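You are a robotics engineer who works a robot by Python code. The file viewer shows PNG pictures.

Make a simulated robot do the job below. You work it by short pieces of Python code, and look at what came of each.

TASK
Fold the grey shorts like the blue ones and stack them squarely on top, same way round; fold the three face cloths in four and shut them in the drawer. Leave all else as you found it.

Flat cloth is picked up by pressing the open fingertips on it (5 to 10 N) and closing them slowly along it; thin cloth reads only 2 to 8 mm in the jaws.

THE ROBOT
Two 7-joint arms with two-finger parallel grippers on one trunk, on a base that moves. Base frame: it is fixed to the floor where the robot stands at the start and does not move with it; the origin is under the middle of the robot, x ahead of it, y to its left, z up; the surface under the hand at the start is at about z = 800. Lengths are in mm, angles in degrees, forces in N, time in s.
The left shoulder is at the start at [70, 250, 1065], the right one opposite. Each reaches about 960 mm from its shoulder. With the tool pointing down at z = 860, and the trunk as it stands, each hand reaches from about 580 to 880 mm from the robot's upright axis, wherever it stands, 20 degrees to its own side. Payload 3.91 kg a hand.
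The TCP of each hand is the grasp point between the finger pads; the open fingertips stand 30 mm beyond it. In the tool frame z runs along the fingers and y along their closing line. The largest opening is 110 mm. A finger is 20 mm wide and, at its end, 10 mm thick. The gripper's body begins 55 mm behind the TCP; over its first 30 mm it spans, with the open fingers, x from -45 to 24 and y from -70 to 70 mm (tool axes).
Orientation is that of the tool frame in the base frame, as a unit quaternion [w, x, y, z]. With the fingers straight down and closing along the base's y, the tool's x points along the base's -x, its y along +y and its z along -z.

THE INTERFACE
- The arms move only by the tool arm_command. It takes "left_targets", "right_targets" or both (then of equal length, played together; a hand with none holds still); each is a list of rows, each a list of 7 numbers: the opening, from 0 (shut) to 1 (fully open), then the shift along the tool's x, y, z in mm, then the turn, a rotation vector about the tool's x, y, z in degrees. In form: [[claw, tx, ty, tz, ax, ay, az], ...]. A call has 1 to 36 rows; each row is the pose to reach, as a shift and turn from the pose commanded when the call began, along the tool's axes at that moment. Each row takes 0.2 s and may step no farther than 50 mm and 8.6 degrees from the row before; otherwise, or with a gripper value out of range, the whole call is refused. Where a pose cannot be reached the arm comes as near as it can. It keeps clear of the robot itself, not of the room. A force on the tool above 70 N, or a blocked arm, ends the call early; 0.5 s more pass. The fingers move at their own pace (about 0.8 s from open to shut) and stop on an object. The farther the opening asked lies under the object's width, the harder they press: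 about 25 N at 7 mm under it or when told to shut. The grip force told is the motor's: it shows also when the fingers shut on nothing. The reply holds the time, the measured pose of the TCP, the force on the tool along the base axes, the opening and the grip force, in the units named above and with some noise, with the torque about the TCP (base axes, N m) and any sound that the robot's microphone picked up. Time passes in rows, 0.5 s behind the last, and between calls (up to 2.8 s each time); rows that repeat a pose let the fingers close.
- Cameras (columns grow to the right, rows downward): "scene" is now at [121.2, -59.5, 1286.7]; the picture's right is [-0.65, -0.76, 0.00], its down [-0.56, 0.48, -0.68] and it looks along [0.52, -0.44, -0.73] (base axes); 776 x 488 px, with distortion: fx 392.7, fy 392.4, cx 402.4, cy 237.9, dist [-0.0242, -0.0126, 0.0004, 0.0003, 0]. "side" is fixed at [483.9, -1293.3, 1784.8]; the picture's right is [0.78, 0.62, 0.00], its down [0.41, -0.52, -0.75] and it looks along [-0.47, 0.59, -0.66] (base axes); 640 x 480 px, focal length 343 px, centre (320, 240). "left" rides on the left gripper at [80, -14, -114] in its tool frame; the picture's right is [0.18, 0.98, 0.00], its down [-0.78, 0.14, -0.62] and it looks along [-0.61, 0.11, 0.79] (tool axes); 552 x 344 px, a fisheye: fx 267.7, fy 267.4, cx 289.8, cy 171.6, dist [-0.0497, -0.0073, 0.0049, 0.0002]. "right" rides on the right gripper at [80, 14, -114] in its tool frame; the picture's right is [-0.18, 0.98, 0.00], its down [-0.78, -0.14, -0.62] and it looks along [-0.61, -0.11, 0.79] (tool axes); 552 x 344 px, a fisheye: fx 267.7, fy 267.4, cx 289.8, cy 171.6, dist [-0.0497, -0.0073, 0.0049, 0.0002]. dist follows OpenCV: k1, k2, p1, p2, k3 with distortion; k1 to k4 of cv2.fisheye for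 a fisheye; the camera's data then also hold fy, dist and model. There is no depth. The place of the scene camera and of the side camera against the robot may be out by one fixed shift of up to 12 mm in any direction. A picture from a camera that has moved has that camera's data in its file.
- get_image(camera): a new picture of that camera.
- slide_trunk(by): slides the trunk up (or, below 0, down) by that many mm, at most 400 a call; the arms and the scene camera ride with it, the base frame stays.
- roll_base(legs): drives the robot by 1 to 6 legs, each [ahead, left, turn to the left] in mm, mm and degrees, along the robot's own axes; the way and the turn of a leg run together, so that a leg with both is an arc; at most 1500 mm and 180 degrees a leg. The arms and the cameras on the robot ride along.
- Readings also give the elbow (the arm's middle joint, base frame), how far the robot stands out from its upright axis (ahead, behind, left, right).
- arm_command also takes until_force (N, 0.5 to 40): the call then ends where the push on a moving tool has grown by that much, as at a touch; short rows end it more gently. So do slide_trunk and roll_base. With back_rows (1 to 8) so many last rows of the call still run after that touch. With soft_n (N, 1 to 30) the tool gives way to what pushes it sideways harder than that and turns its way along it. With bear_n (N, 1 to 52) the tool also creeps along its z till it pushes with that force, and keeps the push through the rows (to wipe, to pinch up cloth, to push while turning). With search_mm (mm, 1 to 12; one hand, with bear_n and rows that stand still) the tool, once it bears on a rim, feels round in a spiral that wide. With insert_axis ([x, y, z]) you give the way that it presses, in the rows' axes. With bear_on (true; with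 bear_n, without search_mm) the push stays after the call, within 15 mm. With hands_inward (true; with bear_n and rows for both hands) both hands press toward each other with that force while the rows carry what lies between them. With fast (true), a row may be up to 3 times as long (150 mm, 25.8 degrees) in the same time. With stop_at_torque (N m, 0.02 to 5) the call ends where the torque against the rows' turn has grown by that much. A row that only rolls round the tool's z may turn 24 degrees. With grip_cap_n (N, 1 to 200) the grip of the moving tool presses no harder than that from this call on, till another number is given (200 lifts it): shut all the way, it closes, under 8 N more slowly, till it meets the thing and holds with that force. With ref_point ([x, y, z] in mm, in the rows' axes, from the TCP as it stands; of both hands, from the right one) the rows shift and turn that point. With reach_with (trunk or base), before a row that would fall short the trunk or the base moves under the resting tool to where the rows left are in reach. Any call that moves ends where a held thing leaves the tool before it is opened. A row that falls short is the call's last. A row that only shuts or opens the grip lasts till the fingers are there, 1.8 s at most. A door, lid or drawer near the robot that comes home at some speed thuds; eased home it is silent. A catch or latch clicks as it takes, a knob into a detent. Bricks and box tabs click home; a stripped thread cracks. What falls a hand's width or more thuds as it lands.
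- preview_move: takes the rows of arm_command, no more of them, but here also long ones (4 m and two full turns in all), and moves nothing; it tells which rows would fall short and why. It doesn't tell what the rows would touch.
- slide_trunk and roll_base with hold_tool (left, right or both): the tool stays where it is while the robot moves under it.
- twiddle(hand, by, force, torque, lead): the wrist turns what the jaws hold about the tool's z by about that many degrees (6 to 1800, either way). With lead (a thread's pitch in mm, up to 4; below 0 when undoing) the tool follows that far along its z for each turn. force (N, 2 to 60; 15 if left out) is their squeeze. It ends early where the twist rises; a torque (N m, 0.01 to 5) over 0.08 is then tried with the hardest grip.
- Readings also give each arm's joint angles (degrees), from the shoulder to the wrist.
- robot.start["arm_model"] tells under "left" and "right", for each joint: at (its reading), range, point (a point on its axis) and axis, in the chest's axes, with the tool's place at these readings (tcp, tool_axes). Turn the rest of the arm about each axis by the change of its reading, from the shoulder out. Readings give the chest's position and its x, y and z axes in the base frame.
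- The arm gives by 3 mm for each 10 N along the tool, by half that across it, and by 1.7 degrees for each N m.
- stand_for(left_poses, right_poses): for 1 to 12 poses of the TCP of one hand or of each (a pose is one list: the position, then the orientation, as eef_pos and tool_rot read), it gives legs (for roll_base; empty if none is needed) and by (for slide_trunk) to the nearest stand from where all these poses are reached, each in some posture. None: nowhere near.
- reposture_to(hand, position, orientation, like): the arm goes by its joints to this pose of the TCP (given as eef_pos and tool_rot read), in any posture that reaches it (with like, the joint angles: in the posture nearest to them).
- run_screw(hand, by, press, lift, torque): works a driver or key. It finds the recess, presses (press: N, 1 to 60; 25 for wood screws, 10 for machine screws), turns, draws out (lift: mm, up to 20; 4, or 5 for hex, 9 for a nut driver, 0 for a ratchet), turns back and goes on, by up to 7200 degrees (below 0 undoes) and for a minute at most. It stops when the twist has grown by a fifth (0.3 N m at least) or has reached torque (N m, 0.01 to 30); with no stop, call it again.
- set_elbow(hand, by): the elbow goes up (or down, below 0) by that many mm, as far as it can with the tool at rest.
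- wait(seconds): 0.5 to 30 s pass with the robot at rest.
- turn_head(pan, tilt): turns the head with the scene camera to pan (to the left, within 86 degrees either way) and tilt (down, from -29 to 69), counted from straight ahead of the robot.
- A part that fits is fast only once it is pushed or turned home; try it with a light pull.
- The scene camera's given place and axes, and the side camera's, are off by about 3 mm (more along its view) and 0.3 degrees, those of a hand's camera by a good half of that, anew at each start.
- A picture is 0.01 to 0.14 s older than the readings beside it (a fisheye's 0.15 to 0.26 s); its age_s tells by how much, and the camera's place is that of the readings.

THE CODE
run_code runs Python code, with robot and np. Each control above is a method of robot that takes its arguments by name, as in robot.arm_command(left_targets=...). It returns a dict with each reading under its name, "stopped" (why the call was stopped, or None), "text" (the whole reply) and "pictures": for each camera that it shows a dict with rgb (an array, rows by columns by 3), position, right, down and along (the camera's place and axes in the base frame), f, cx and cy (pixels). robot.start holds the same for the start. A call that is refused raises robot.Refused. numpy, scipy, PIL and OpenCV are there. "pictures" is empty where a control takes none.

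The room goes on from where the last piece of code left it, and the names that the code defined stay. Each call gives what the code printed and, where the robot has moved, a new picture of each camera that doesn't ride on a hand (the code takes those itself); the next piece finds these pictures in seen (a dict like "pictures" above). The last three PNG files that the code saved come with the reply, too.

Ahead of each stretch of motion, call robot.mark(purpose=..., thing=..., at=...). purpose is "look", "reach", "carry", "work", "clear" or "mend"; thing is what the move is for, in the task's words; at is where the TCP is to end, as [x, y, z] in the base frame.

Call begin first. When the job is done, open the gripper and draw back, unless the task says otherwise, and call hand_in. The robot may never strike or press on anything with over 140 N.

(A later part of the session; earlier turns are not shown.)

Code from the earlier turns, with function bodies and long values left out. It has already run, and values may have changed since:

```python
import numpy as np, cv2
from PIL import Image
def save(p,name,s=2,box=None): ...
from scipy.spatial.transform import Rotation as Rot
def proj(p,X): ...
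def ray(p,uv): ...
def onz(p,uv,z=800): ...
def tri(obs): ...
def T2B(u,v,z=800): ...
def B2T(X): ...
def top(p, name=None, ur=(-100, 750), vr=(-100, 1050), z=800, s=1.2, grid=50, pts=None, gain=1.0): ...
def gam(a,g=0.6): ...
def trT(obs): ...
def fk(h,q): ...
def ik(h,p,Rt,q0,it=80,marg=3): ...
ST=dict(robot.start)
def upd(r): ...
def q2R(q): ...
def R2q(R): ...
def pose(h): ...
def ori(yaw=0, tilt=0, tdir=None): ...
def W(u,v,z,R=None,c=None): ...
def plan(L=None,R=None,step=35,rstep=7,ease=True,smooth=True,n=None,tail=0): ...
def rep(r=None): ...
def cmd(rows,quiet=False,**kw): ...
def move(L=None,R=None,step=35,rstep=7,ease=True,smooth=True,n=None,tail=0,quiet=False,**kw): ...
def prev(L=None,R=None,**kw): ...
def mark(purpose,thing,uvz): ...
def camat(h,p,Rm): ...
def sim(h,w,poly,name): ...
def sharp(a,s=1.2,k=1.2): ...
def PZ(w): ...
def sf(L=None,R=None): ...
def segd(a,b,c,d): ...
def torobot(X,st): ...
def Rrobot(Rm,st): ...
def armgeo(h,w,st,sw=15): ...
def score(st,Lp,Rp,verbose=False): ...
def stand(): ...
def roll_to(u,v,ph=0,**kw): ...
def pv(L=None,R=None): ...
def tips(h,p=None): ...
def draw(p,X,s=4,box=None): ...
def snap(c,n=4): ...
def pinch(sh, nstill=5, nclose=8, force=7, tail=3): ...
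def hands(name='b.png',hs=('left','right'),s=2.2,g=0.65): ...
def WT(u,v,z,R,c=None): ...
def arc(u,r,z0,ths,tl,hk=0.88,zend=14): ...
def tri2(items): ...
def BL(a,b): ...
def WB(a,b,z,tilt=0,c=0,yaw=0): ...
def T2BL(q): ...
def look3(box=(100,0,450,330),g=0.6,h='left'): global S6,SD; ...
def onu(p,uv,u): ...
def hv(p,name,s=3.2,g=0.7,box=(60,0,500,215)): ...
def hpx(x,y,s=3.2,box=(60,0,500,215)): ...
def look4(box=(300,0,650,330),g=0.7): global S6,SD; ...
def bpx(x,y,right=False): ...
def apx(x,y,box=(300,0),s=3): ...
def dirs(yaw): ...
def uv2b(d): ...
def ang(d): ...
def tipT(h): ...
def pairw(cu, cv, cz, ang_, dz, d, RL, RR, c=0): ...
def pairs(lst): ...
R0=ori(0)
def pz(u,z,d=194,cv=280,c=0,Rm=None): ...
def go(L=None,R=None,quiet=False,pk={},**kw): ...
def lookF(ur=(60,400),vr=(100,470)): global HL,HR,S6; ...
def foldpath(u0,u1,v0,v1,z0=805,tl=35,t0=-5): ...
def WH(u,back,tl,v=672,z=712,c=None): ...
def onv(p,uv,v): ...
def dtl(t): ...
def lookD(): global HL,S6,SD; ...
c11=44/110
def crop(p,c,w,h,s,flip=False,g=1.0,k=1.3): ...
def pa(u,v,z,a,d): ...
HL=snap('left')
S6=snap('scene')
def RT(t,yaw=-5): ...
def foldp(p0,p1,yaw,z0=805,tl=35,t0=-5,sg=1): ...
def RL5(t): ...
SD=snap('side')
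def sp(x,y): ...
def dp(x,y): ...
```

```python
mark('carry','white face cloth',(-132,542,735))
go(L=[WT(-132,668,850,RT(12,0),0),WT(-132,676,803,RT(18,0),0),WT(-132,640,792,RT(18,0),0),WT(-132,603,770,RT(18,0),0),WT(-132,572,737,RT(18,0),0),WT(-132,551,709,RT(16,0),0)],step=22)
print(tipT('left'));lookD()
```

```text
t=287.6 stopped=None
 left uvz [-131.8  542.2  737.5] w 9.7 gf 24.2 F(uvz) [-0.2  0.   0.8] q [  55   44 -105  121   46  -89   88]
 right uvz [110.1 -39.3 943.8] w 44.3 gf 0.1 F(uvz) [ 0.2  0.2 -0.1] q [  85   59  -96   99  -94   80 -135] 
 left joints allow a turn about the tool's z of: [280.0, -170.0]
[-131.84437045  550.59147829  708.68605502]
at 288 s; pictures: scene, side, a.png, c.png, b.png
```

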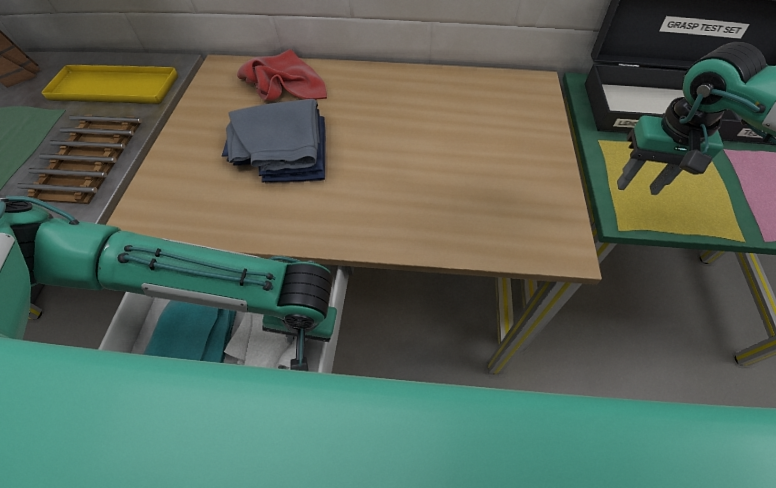

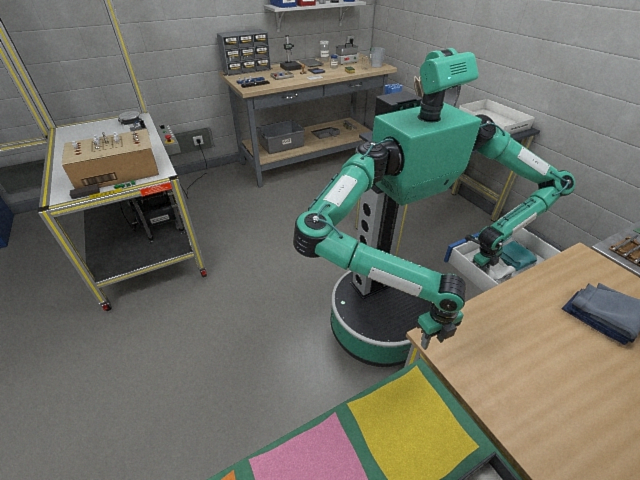

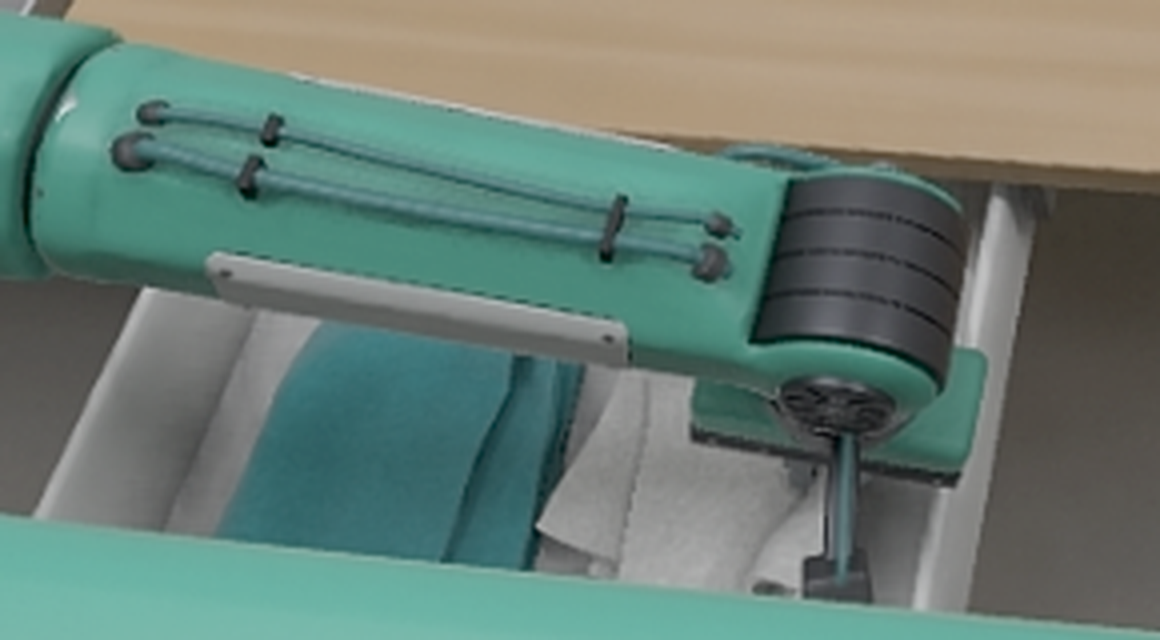

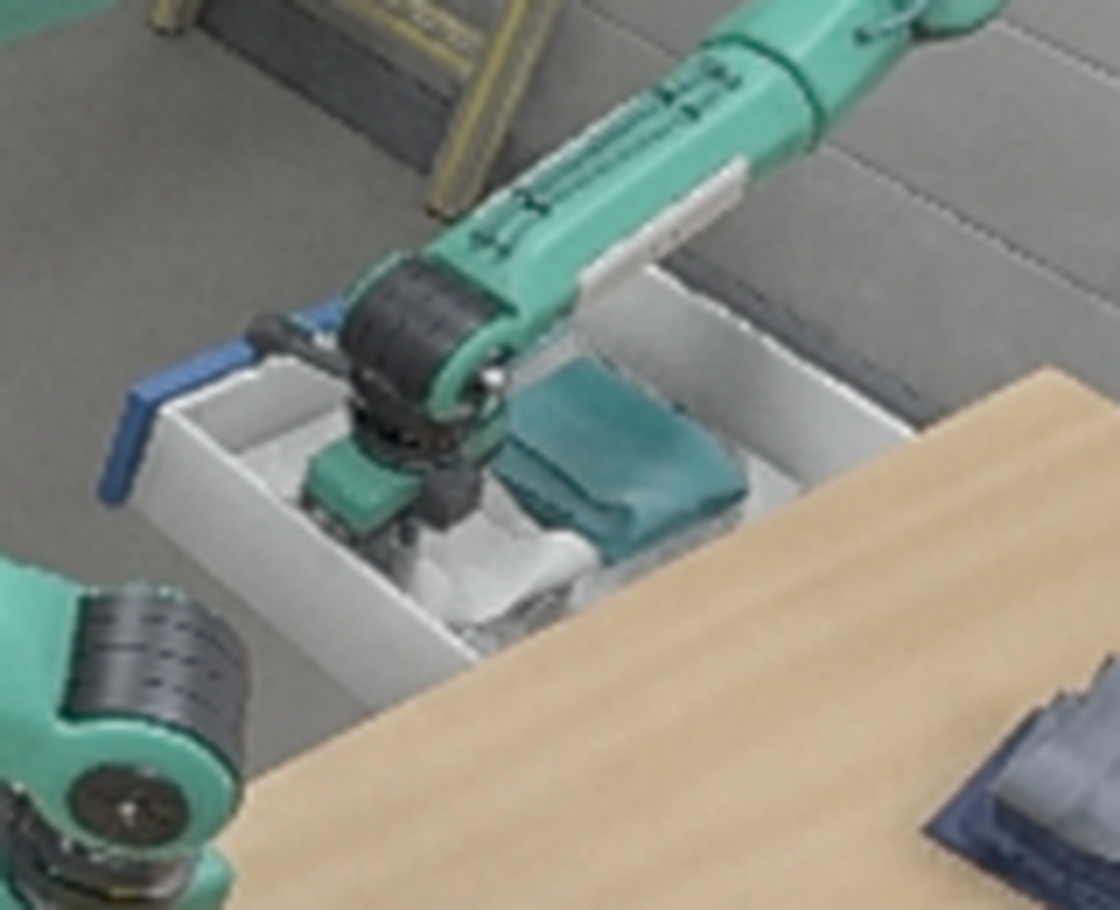

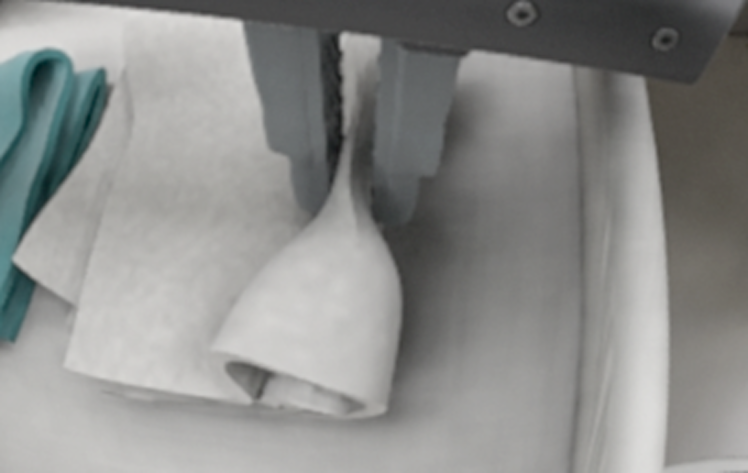

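```python
mark('clear','white face cloth',(-120,545,830))
go(L=[WT(-132,544,709,RT(11,0),24/110),WT(-132,539,711,RT(5,0),38/110),WT(-132,535,738,RT(2,0),38/110),WT(-125,545,800,R0,40/110)],step=20)
print(tipT('left'));lookD()
```

```text
t=289.5 stopped=None
 left uvz [-125.6  545.4  830.9] w 39.7 gf 0.0 F(uvz) [-0.3 -0.3  0.9] q [ 62  57 -98 134  56 -78  81]
 right uvz [110.  -38.9 944.3] w 44.3 gf 0.0 F(uvz) [0.1 0.2 0.1] q [  85   59  -96   99  -94   80 -135] 
 left joints allow a turn about the tool's z of: [270.0, -100.0]
[-125.60902178  545.35882177  800.90005998]
at 290 s; pictures: scene, side, a.png, c.png, b.png
```

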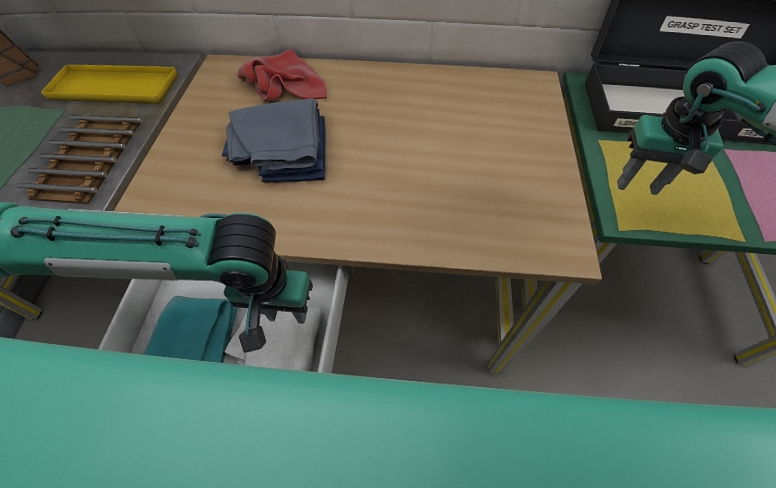

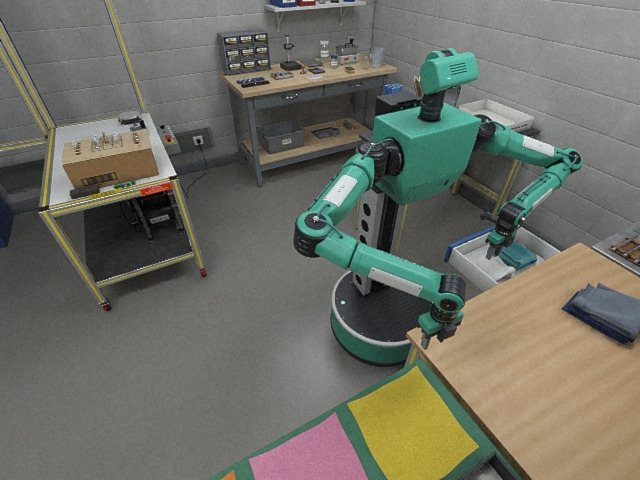

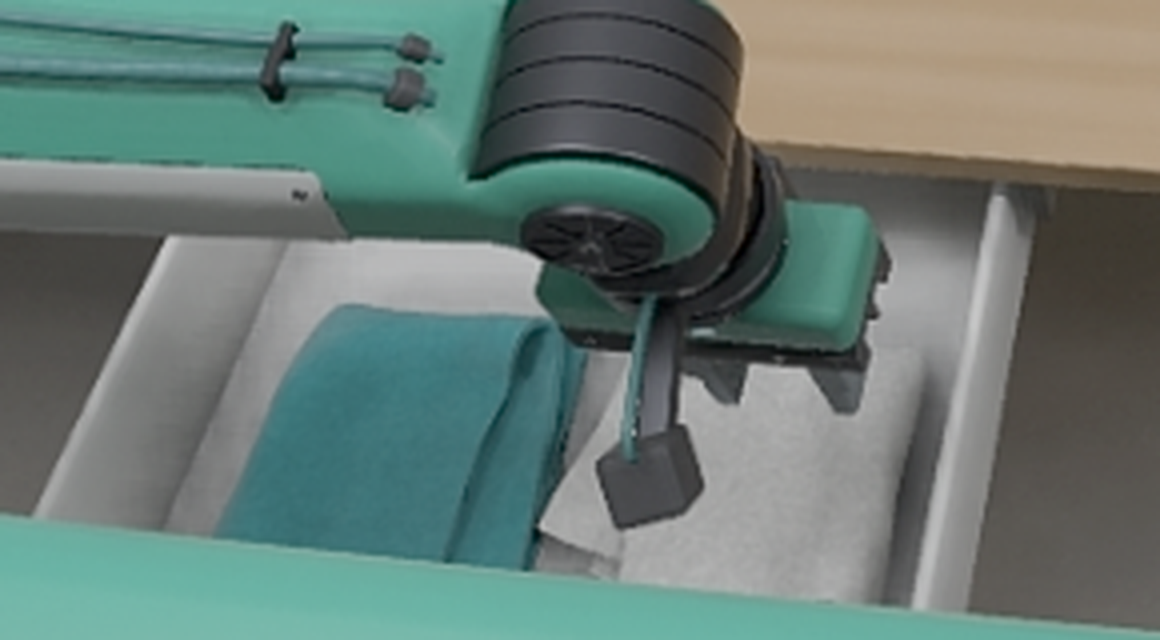

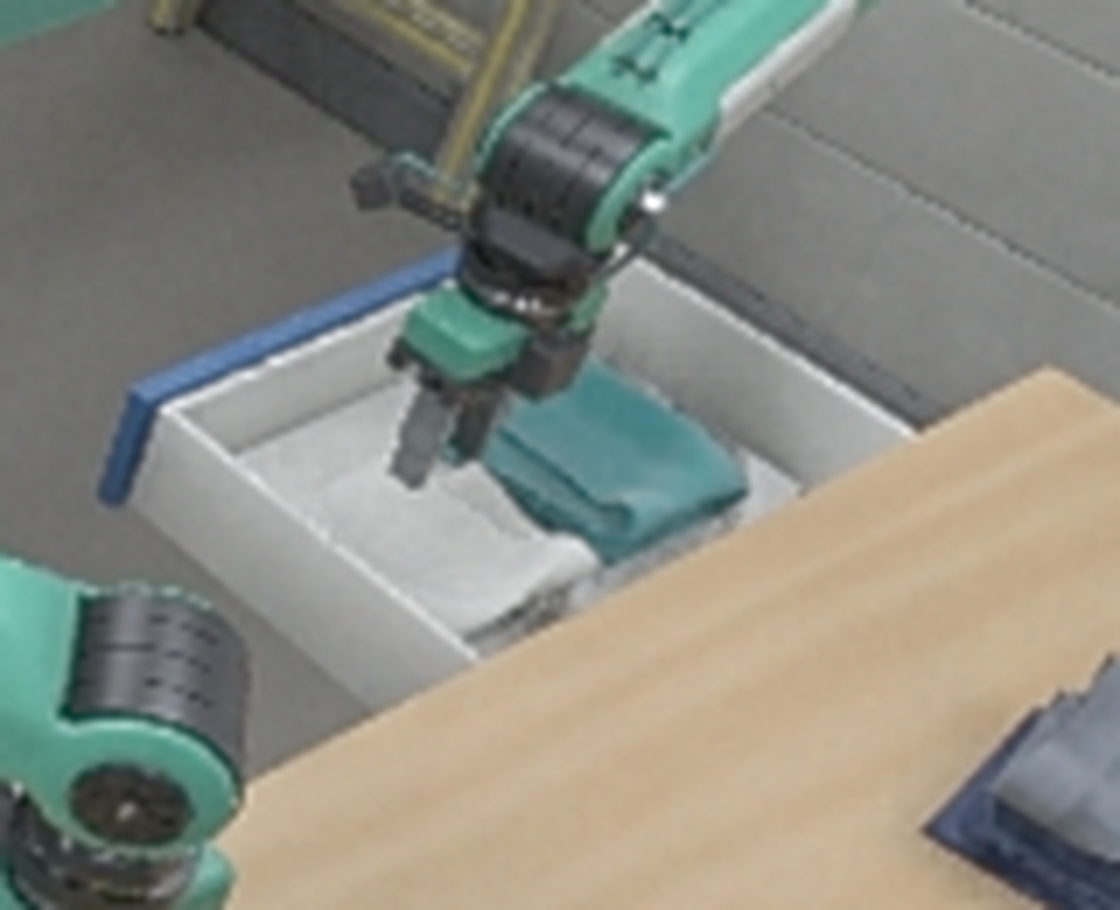

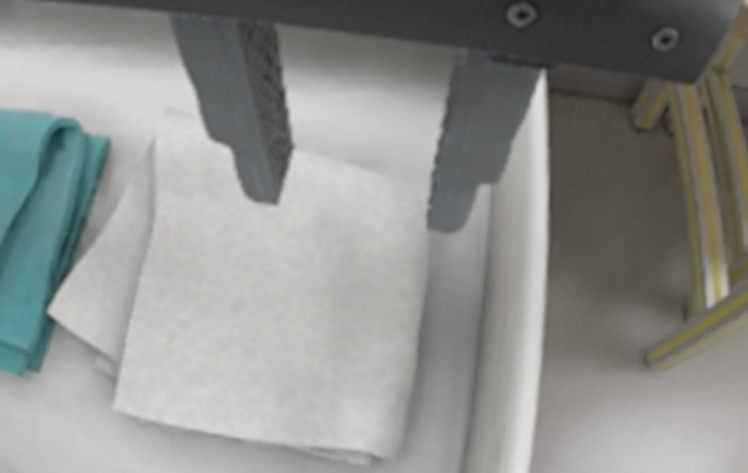

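```python
HL=snap('left',6)
im=top(HL,None,ur=(-260,0),vr=(470,880),z=697,s=2.6,grid=20,gain=1.0)
Image.fromarray(gam(sharp(im,3,1.5),1.3)).save('t1.png')
S6=snap('scene',8);save(gam(sharp(S6['rgb'],1.0,0.7),0.7),'a.png',9,(225,35,345,115))
```

```text
at 290 s; pictures: t1.png, a.png
```

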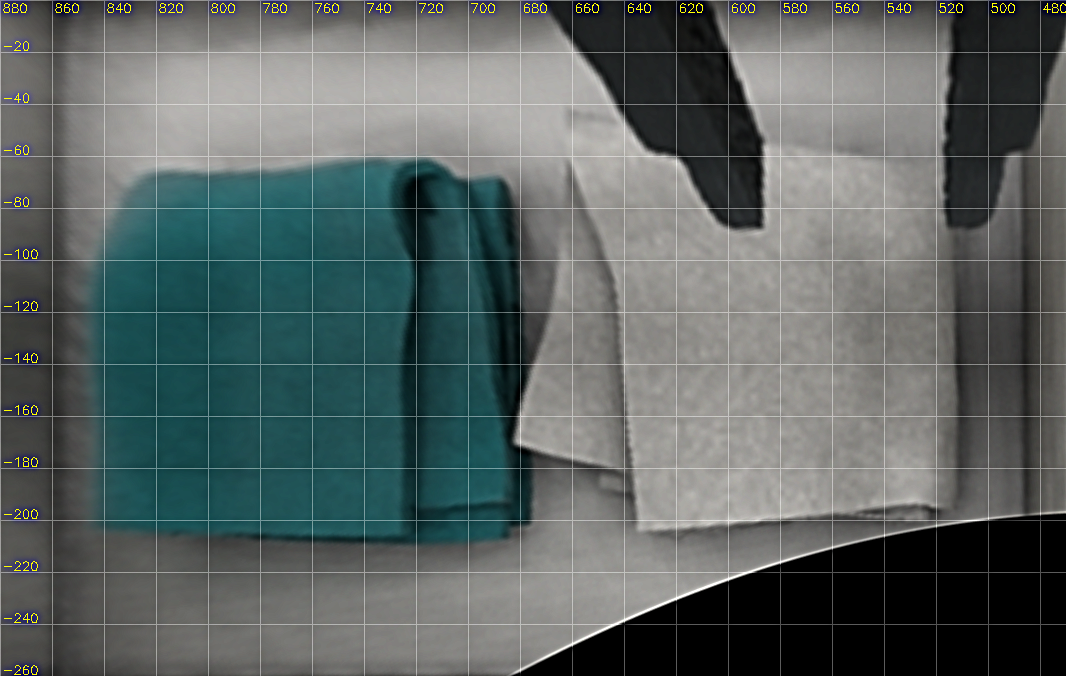

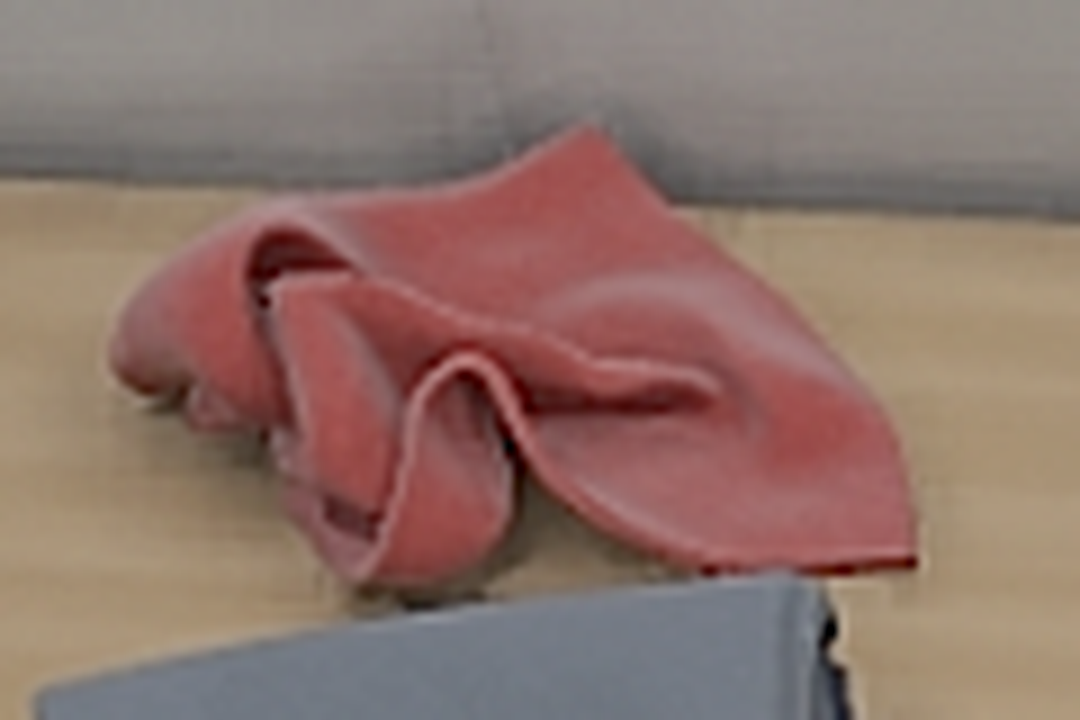

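```python
SD=snap('side',6)
im=cv2.resize(gam(SD['rgb'],0.6)[130:380,300:520],None,fx=4.5,fy=4.5,interpolation=cv2.INTER_CUBIC)
su,sv=stand()[:2]
def P(u,v,z):
    q=proj(SD,T2B(u,v,z)[None])[0];return (int((q[0]+.5-300)*4.5),int((q[1]+.5-130)*4.5))
for z in (250,500,750,1000):
    cs=[P(su+a,sv+b,z) for a,b in[(60,60),(60,-60),(-60,-60),(-60,60)]]
    for i in range(4): cv2.line(im,cs[i],cs[(i+1)%4],(255,255,0),1)
Image.fromarray(im).save('c.png')
print(ST['stands out'],stand())
def virt(S):
    s0=stand();a=np.radians(s0[2]-S[2]);Rz=Rot.from_euler('z',a).as_matrix()
    def f(w):
        p,Rm,c=w;return (Rz@(p-T2B(S[0],S[1],0))+T2B(s0[0],s0[1],0),Rz@Rm,c)
    return f
top(S6,'t1.png',ur=(360,680),vr=(520,900),z=803,s=2.6,grid=20,gain=1.5)
for S in [(-200,345,0),(-160,345,0),(-190,340,15),(-200,335,20)]:
    f=virt(S);print(S)
    pv(R=[f(W(300,400,930,ori(-45),0)),f(W(460,603,900,ori(-90),0)),f(W(460,603,828,ori(-90),0)),f(W(430,250,860,ori(-25),0))])
```

```text
[640.0, 290.0, 640.0, 660.0] (np.float64(-475.8625672705348), np.float64(327.4140147744071), np.float64(-0.1999999999999993), 154.70000000000005)
(-200, 345, 0)
right hand would fall short: row 2, 3, 4 (row 2: joint 2 at its end (1 is at the shoulder); short by 42.0 mm and 7.0 degrees; another posture of the arm reaches the last pose; with reach_with the robot looks for a place from which the rows are in reach)
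(-160, 345, 0)
right hand would fall short: row 2, 3 (row 2: joint 2 at its end (1 is at the shoulder); short by 21.0 mm and 3.0 degrees; another posture of the arm reaches the last pose; with reach_with the robot looks for a place from which the rows are in reach)
(-190, 340, 15)
every row is in reach
(-200, 335, 20)
every row is in reach
at 290 s; pictures: scene, side, c.png, t1.png
```

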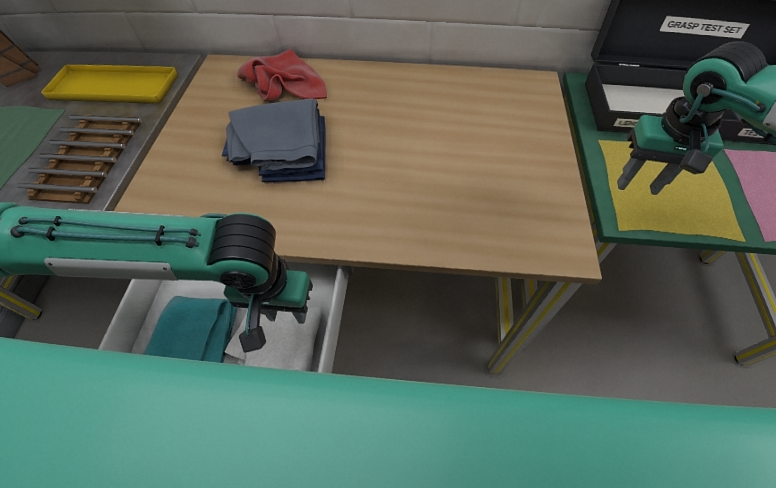

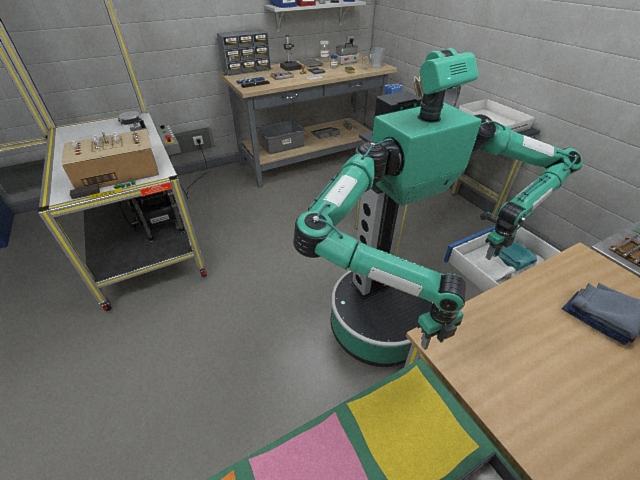

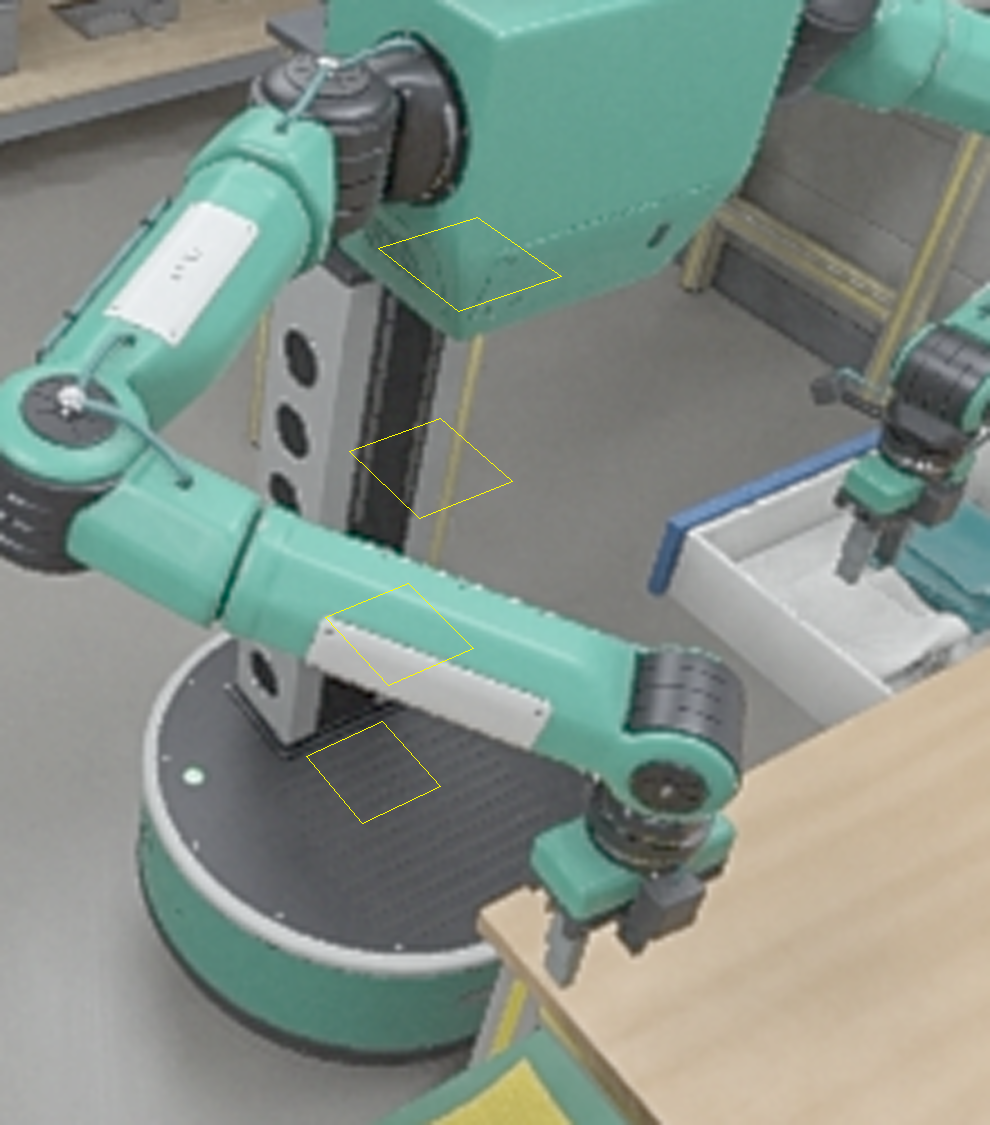

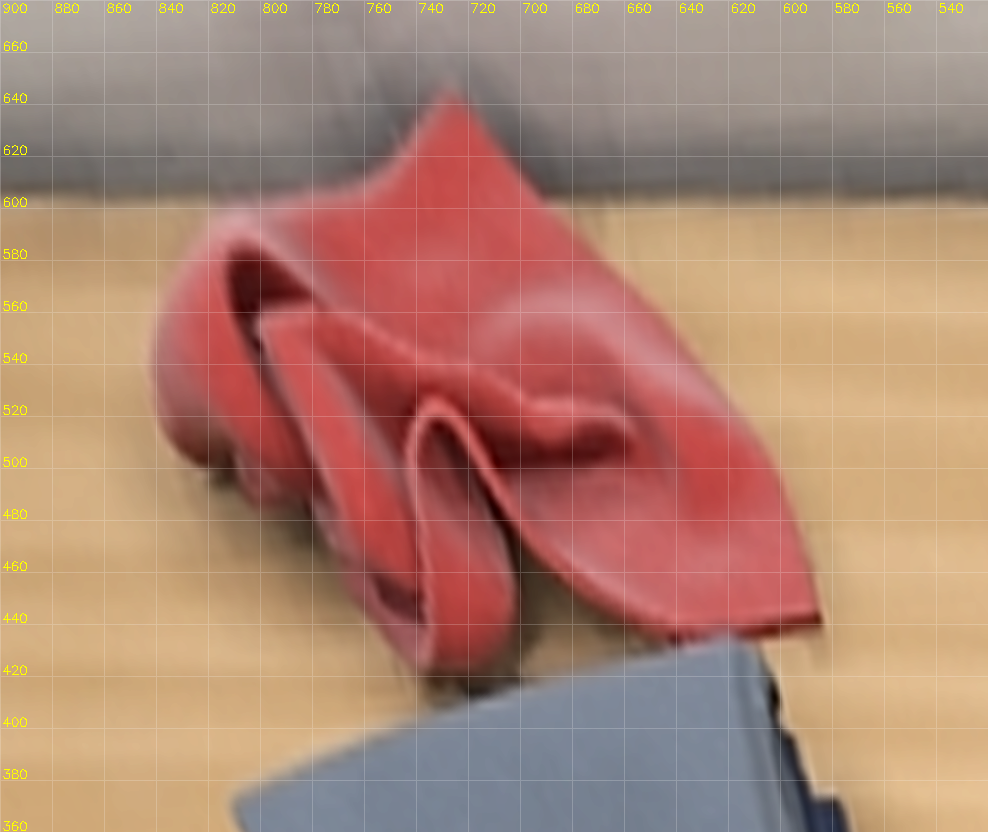

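```python
SN=(-180,345,15);f=virt(SN)
mark('reach','red face cloth',(458,603,900))
Lw=[W(-100,570,930,ori(-8),c11),W(20,640,990,ori(-25),c11),f(W(330,850,1010,ori(-25),c11))]
Rw=[W(125,60,945,ori(-25),c11),W(140,190,945,ori(-55),c11),f(W(440,510,945,ori(-72),c11))]
go(L=Lw,R=Rw,step=45)
roll_to(*SN)
S6=snap('scene');HR=snap('right');save(gam(HR['rgb'],0.7)[::-1,::-1],'b.png',2.2)
```

```text
t=293.4 stopped=None
 left uvz [ 149.   681.5 1009.9] w 43.7 gf 0.0 F(uvz) [ 0.3 -0.4  0.6] q [ 84  55 -84  93  87 -91  -2]
 right uvz [165.7 323.6 944. ] w 44.3 gf 0.0 F(uvz) [ 0.7  0.4 -0.7] q [ 84  14 -93  78 -95  84 -28] 
 left joints allow a turn about the tool's z of: [170.0, -170.0] | right joints allow a turn about the tool's z of: [200.0, -140.0]
t=295.9 stopped=None
 left uvz [ 329.6  851.8 1011.1] w 43.7 gf 0.0 F(uvz) [-0.  -0.2  0.5] q [ 84  55 -84  93  87 -91  -2]
 right uvz [440.4 510.5 945. ] w 44.3 gf 0.1 F(uvz) [ 0.6  0.7 -0.7] q [ 84  14 -93  78 -95  84 -28] 
 
stand [-177.5  345.1   15.3  155.5]
at 296 s; pictures: scene, side, b.png
```

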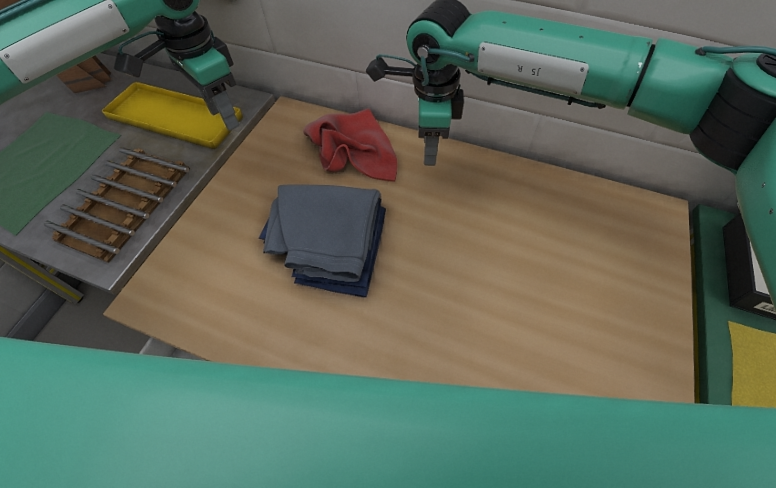

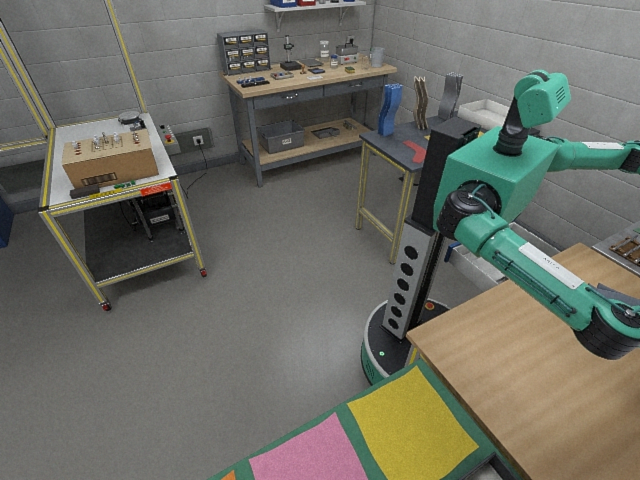

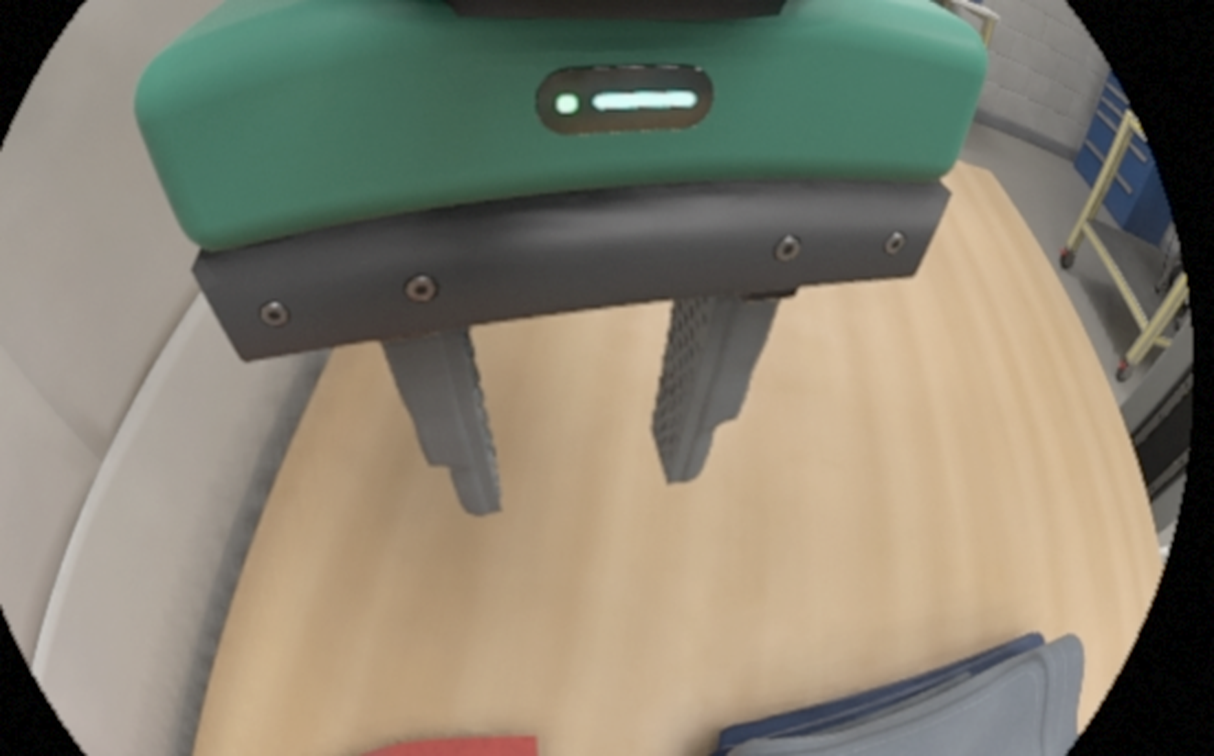

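```python
def fp(x,y,s=2.2): return (552-0.5-(x+.5)/s,344-0.5-(y+.5)/s)
for q in [(536,738),(470,740),(410,744)]: print(np.round(B2T(onz(HR,np.array([fp(*q)]),804)),1))
S6=snap('scene',8);top(S6,'t1.png',ur=(360,680),vr=(520,900),z=803,s=2.6,grid=20,gain=1.5)
mark('reach','red face cloth',(460,603,875))
go(R=[W(452,570,915,ori(-78),c11),W(460,600,872,ori(-80),46/110)],step=35)
hands(hs=('right',));hv(HR,'a.png',g=0.7)
im=top(HR,None,ur=(380,560),vr=(530,720),z=804,s=4,grid=10);Image.fromarray(gam(im,0.8)).save('b.png')
```

```text
[[445.6 582.6 804. ]]
[[472.6 589.1 804. ]]
[[497.7 597.6 804. ]]
t=297.6 stopped=None
 left uvz [ 331.   852.2 1009.7] w 43.7 gf 0.0 F(uvz) [ 0.3 -0.4  0.7] q [ 84  55 -84  93  87 -91  -2]
 right uvz [461.1 600.2 870.4] w 46.4 gf 0.0 F(uvz) [ 0.4  0.5 -0.6] q [ 78  -3 -95  52 -97  79 -29] 
 right joints allow a turn about the tool's z of: [200.0, -140.0]
at 298 s; pictures: scene, side, t1.png, a.png, b.png
```

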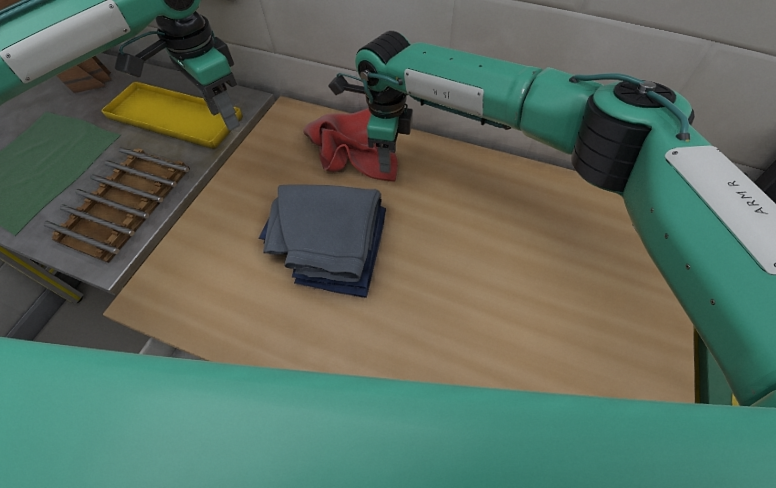

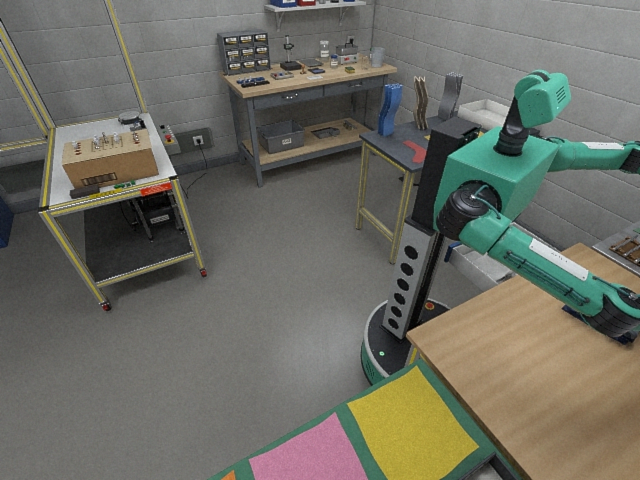

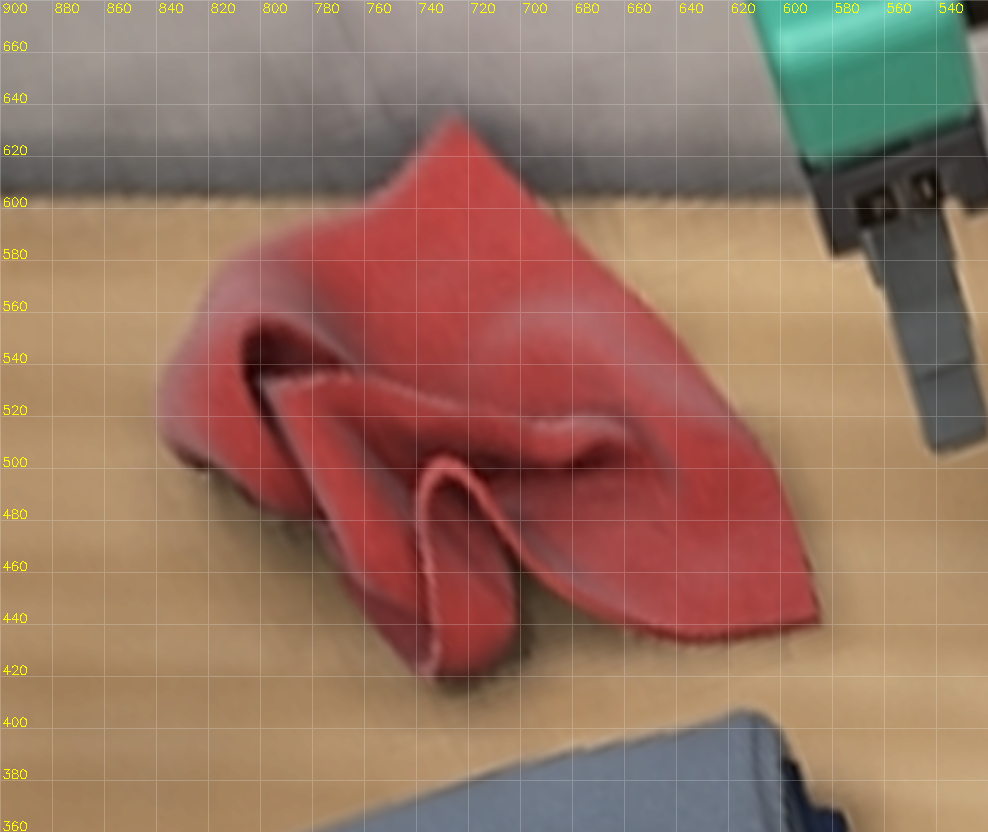

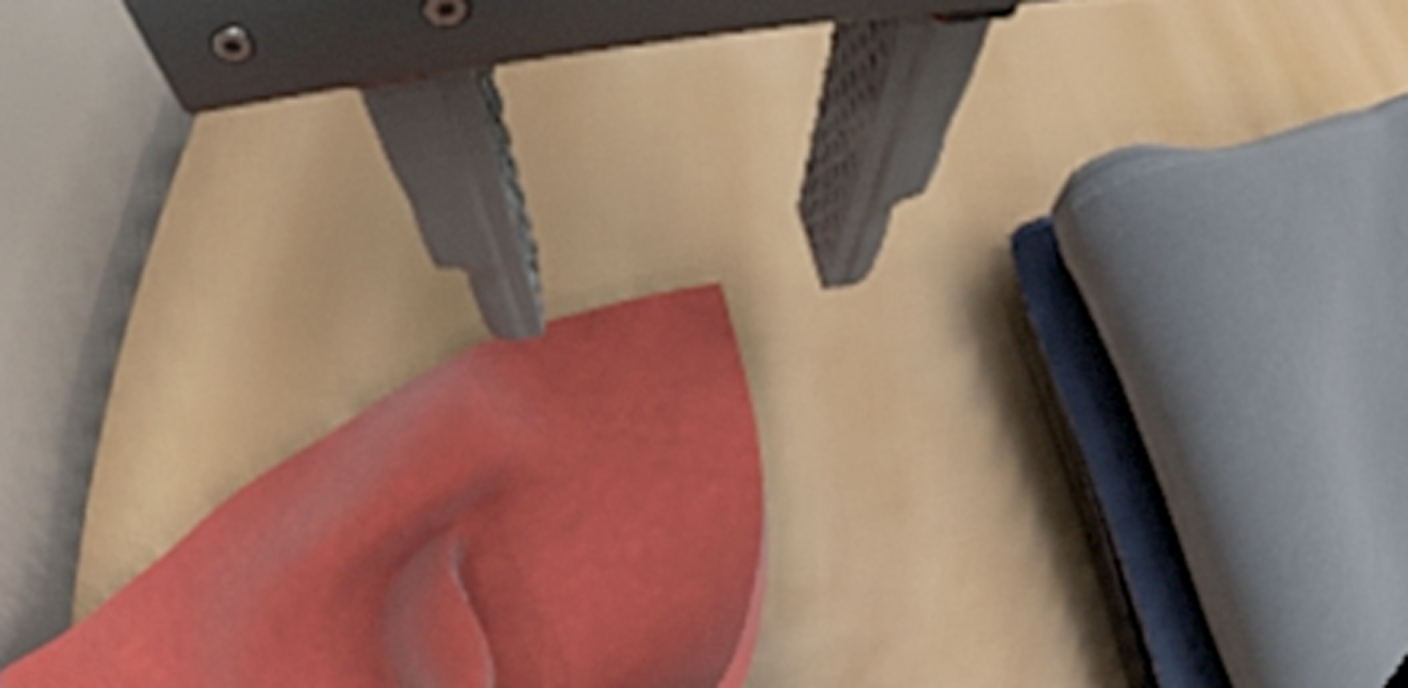

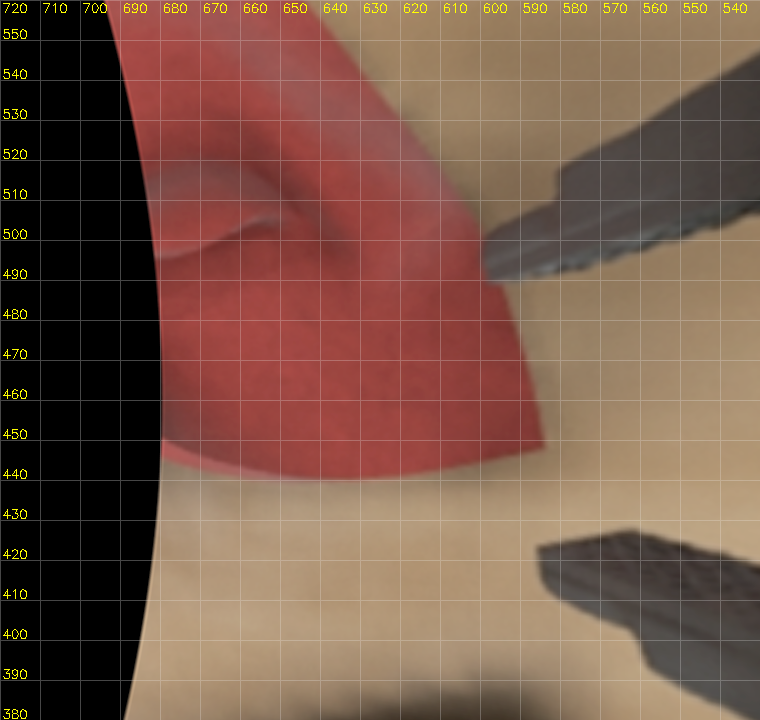

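```python
fa,la=dirs(-77)
mark('reach','red face cloth',(482,611,829))
go(R=[WT(464.5,606.5,805,RT(3,-77),46/110)],step=16)
r=pinch({'right':uv2b(la*19)},nstill=4,nclose=8,force=7)
print(tipT('right'))
hands(hs=('right',));hv(HR,'a.png',g=0.7)
```

```text
t=298.8 stopped=None
 left uvz [ 331.   852.1 1009.7] w 43.7 gf 0.1 F(uvz) [ 0.2 -0.2  0.5] q [ 84  55 -84  93  87 -91  -2]
 right uvz [463.5 605.4 835.2] w 46.4 gf 0.0 F(uvz) [ 0.6  0.7 -0.7] q [  76   -4  -97   50 -100   74  -31] 
 right joints allow a turn about the tool's z of: [210.0, -140.0]
t=302.0 stopped=None
 left uvz [ 330.5  852.  1010. ] w 43.7 gf 0.1 F(uvz) [ 0.1 -0.3  0.4] q [ 84  55 -84  93  87 -91  -2]
 right uvz [481.6 611.1 827.7] w 8.2 gf 11.0 F(uvz) [-1.4 -0.8  7. ] q [  75   -7  -97   42 -100   73  -36] 
 right joints allow a turn about the tool's z of: [210.0, -130.0]
[483.3386977 611.6630064 797.7555659]
at 302 s; pictures: scene, side, b.png, a.png
```

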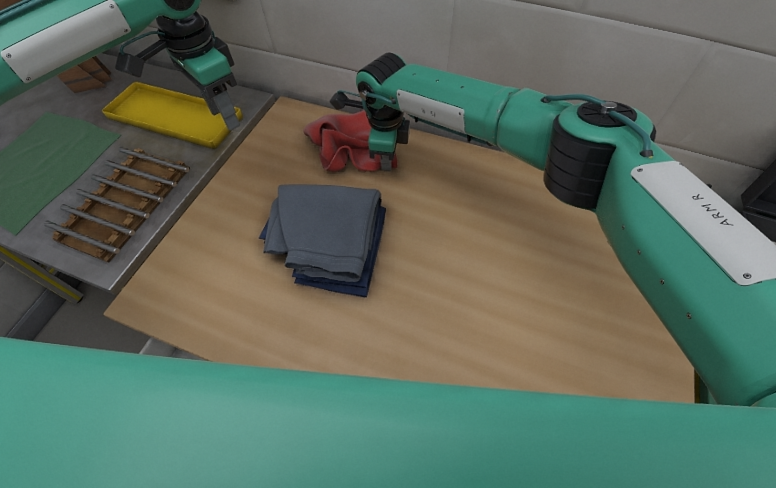

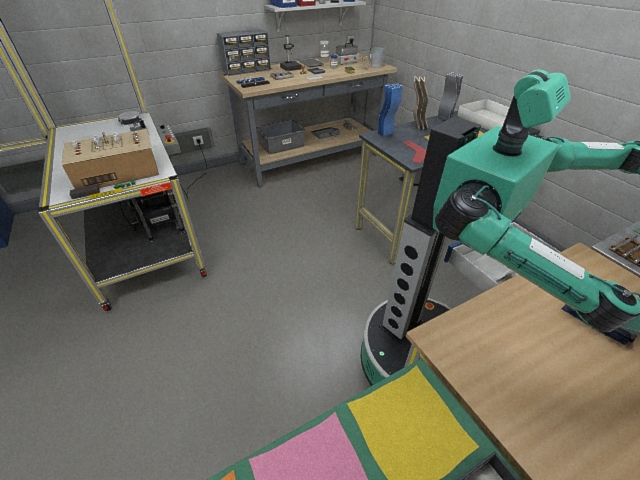

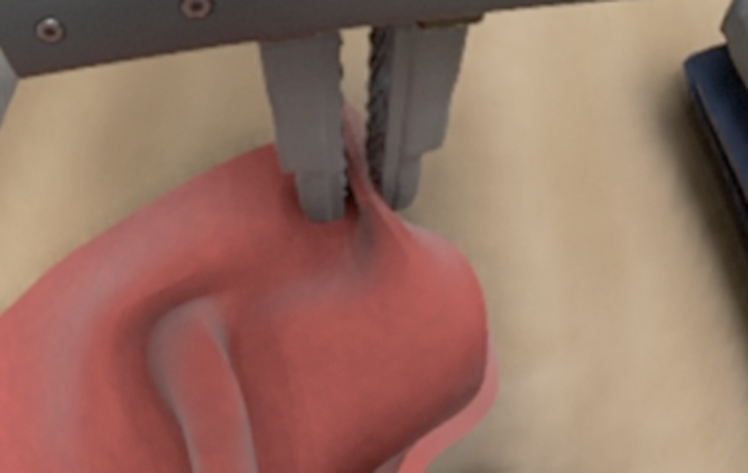

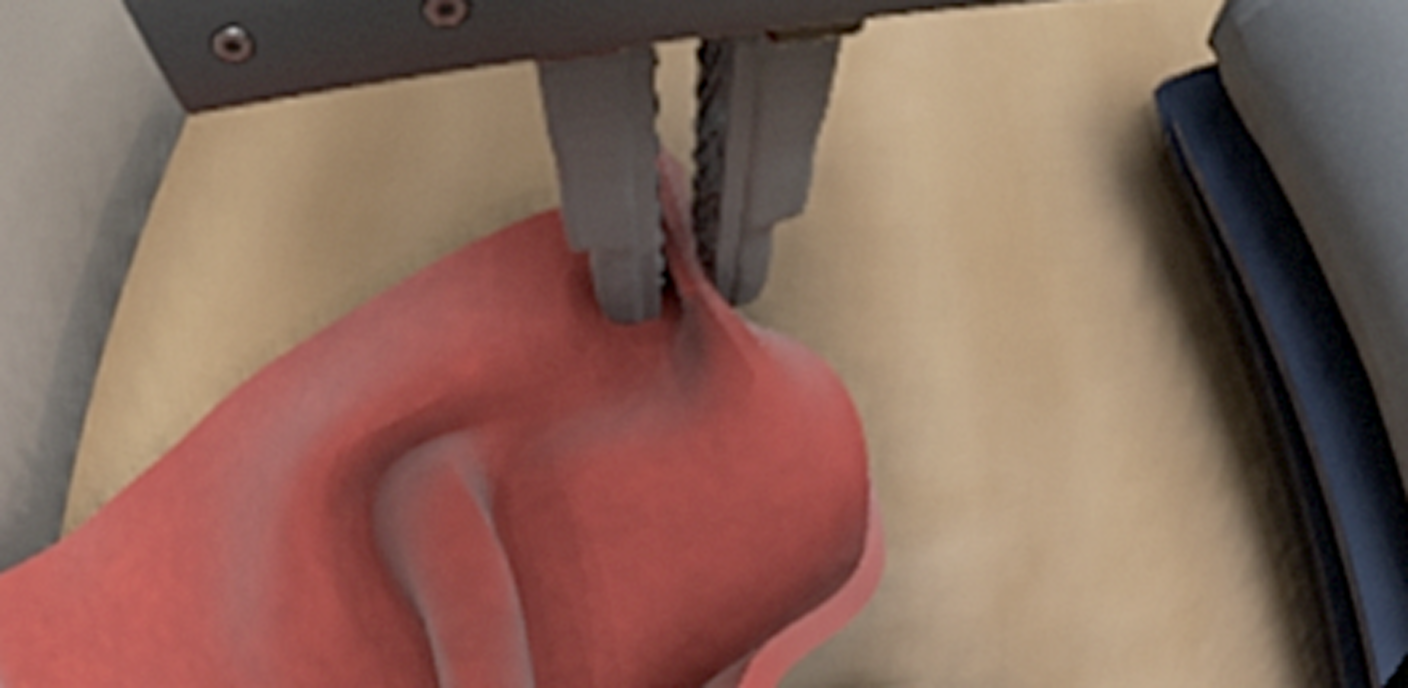

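```python
mark('carry','red face cloth',(440,330,865))
go(R=[WT(481,600,822,ori(-72),0),WT(462,530,838,ori(-55),0),WT(447,430,838,ori(-38),0),WT(440,330,836,ori(-28),0)],step=28)
S6=snap('scene',6);top(S6,'t1.png',ur=(300,650),vr=(280,800),z=803,s=2.2,grid=20,gain=1.5)
hands(hs=('right',))
```

```text
t=305.2 stopped=None
 left uvz [ 331.1  851.9 1009.7] w 43.7 gf 0.1 F(uvz) [-0.1 -0.6  0.7] q [ 84  55 -84  93  87 -91  -3]
 right uvz [440.  329.2 863.2] w 4.4 gf 24.8 F(uvz) [ 0.2  0.4 -0.6] q [  79   37  -99   95 -100   75  -77] 
 right joints allow a turn about the tool's z of: [250.0, -90.0]
at 305 s; pictures: scene, side, t1.png, b.png
```

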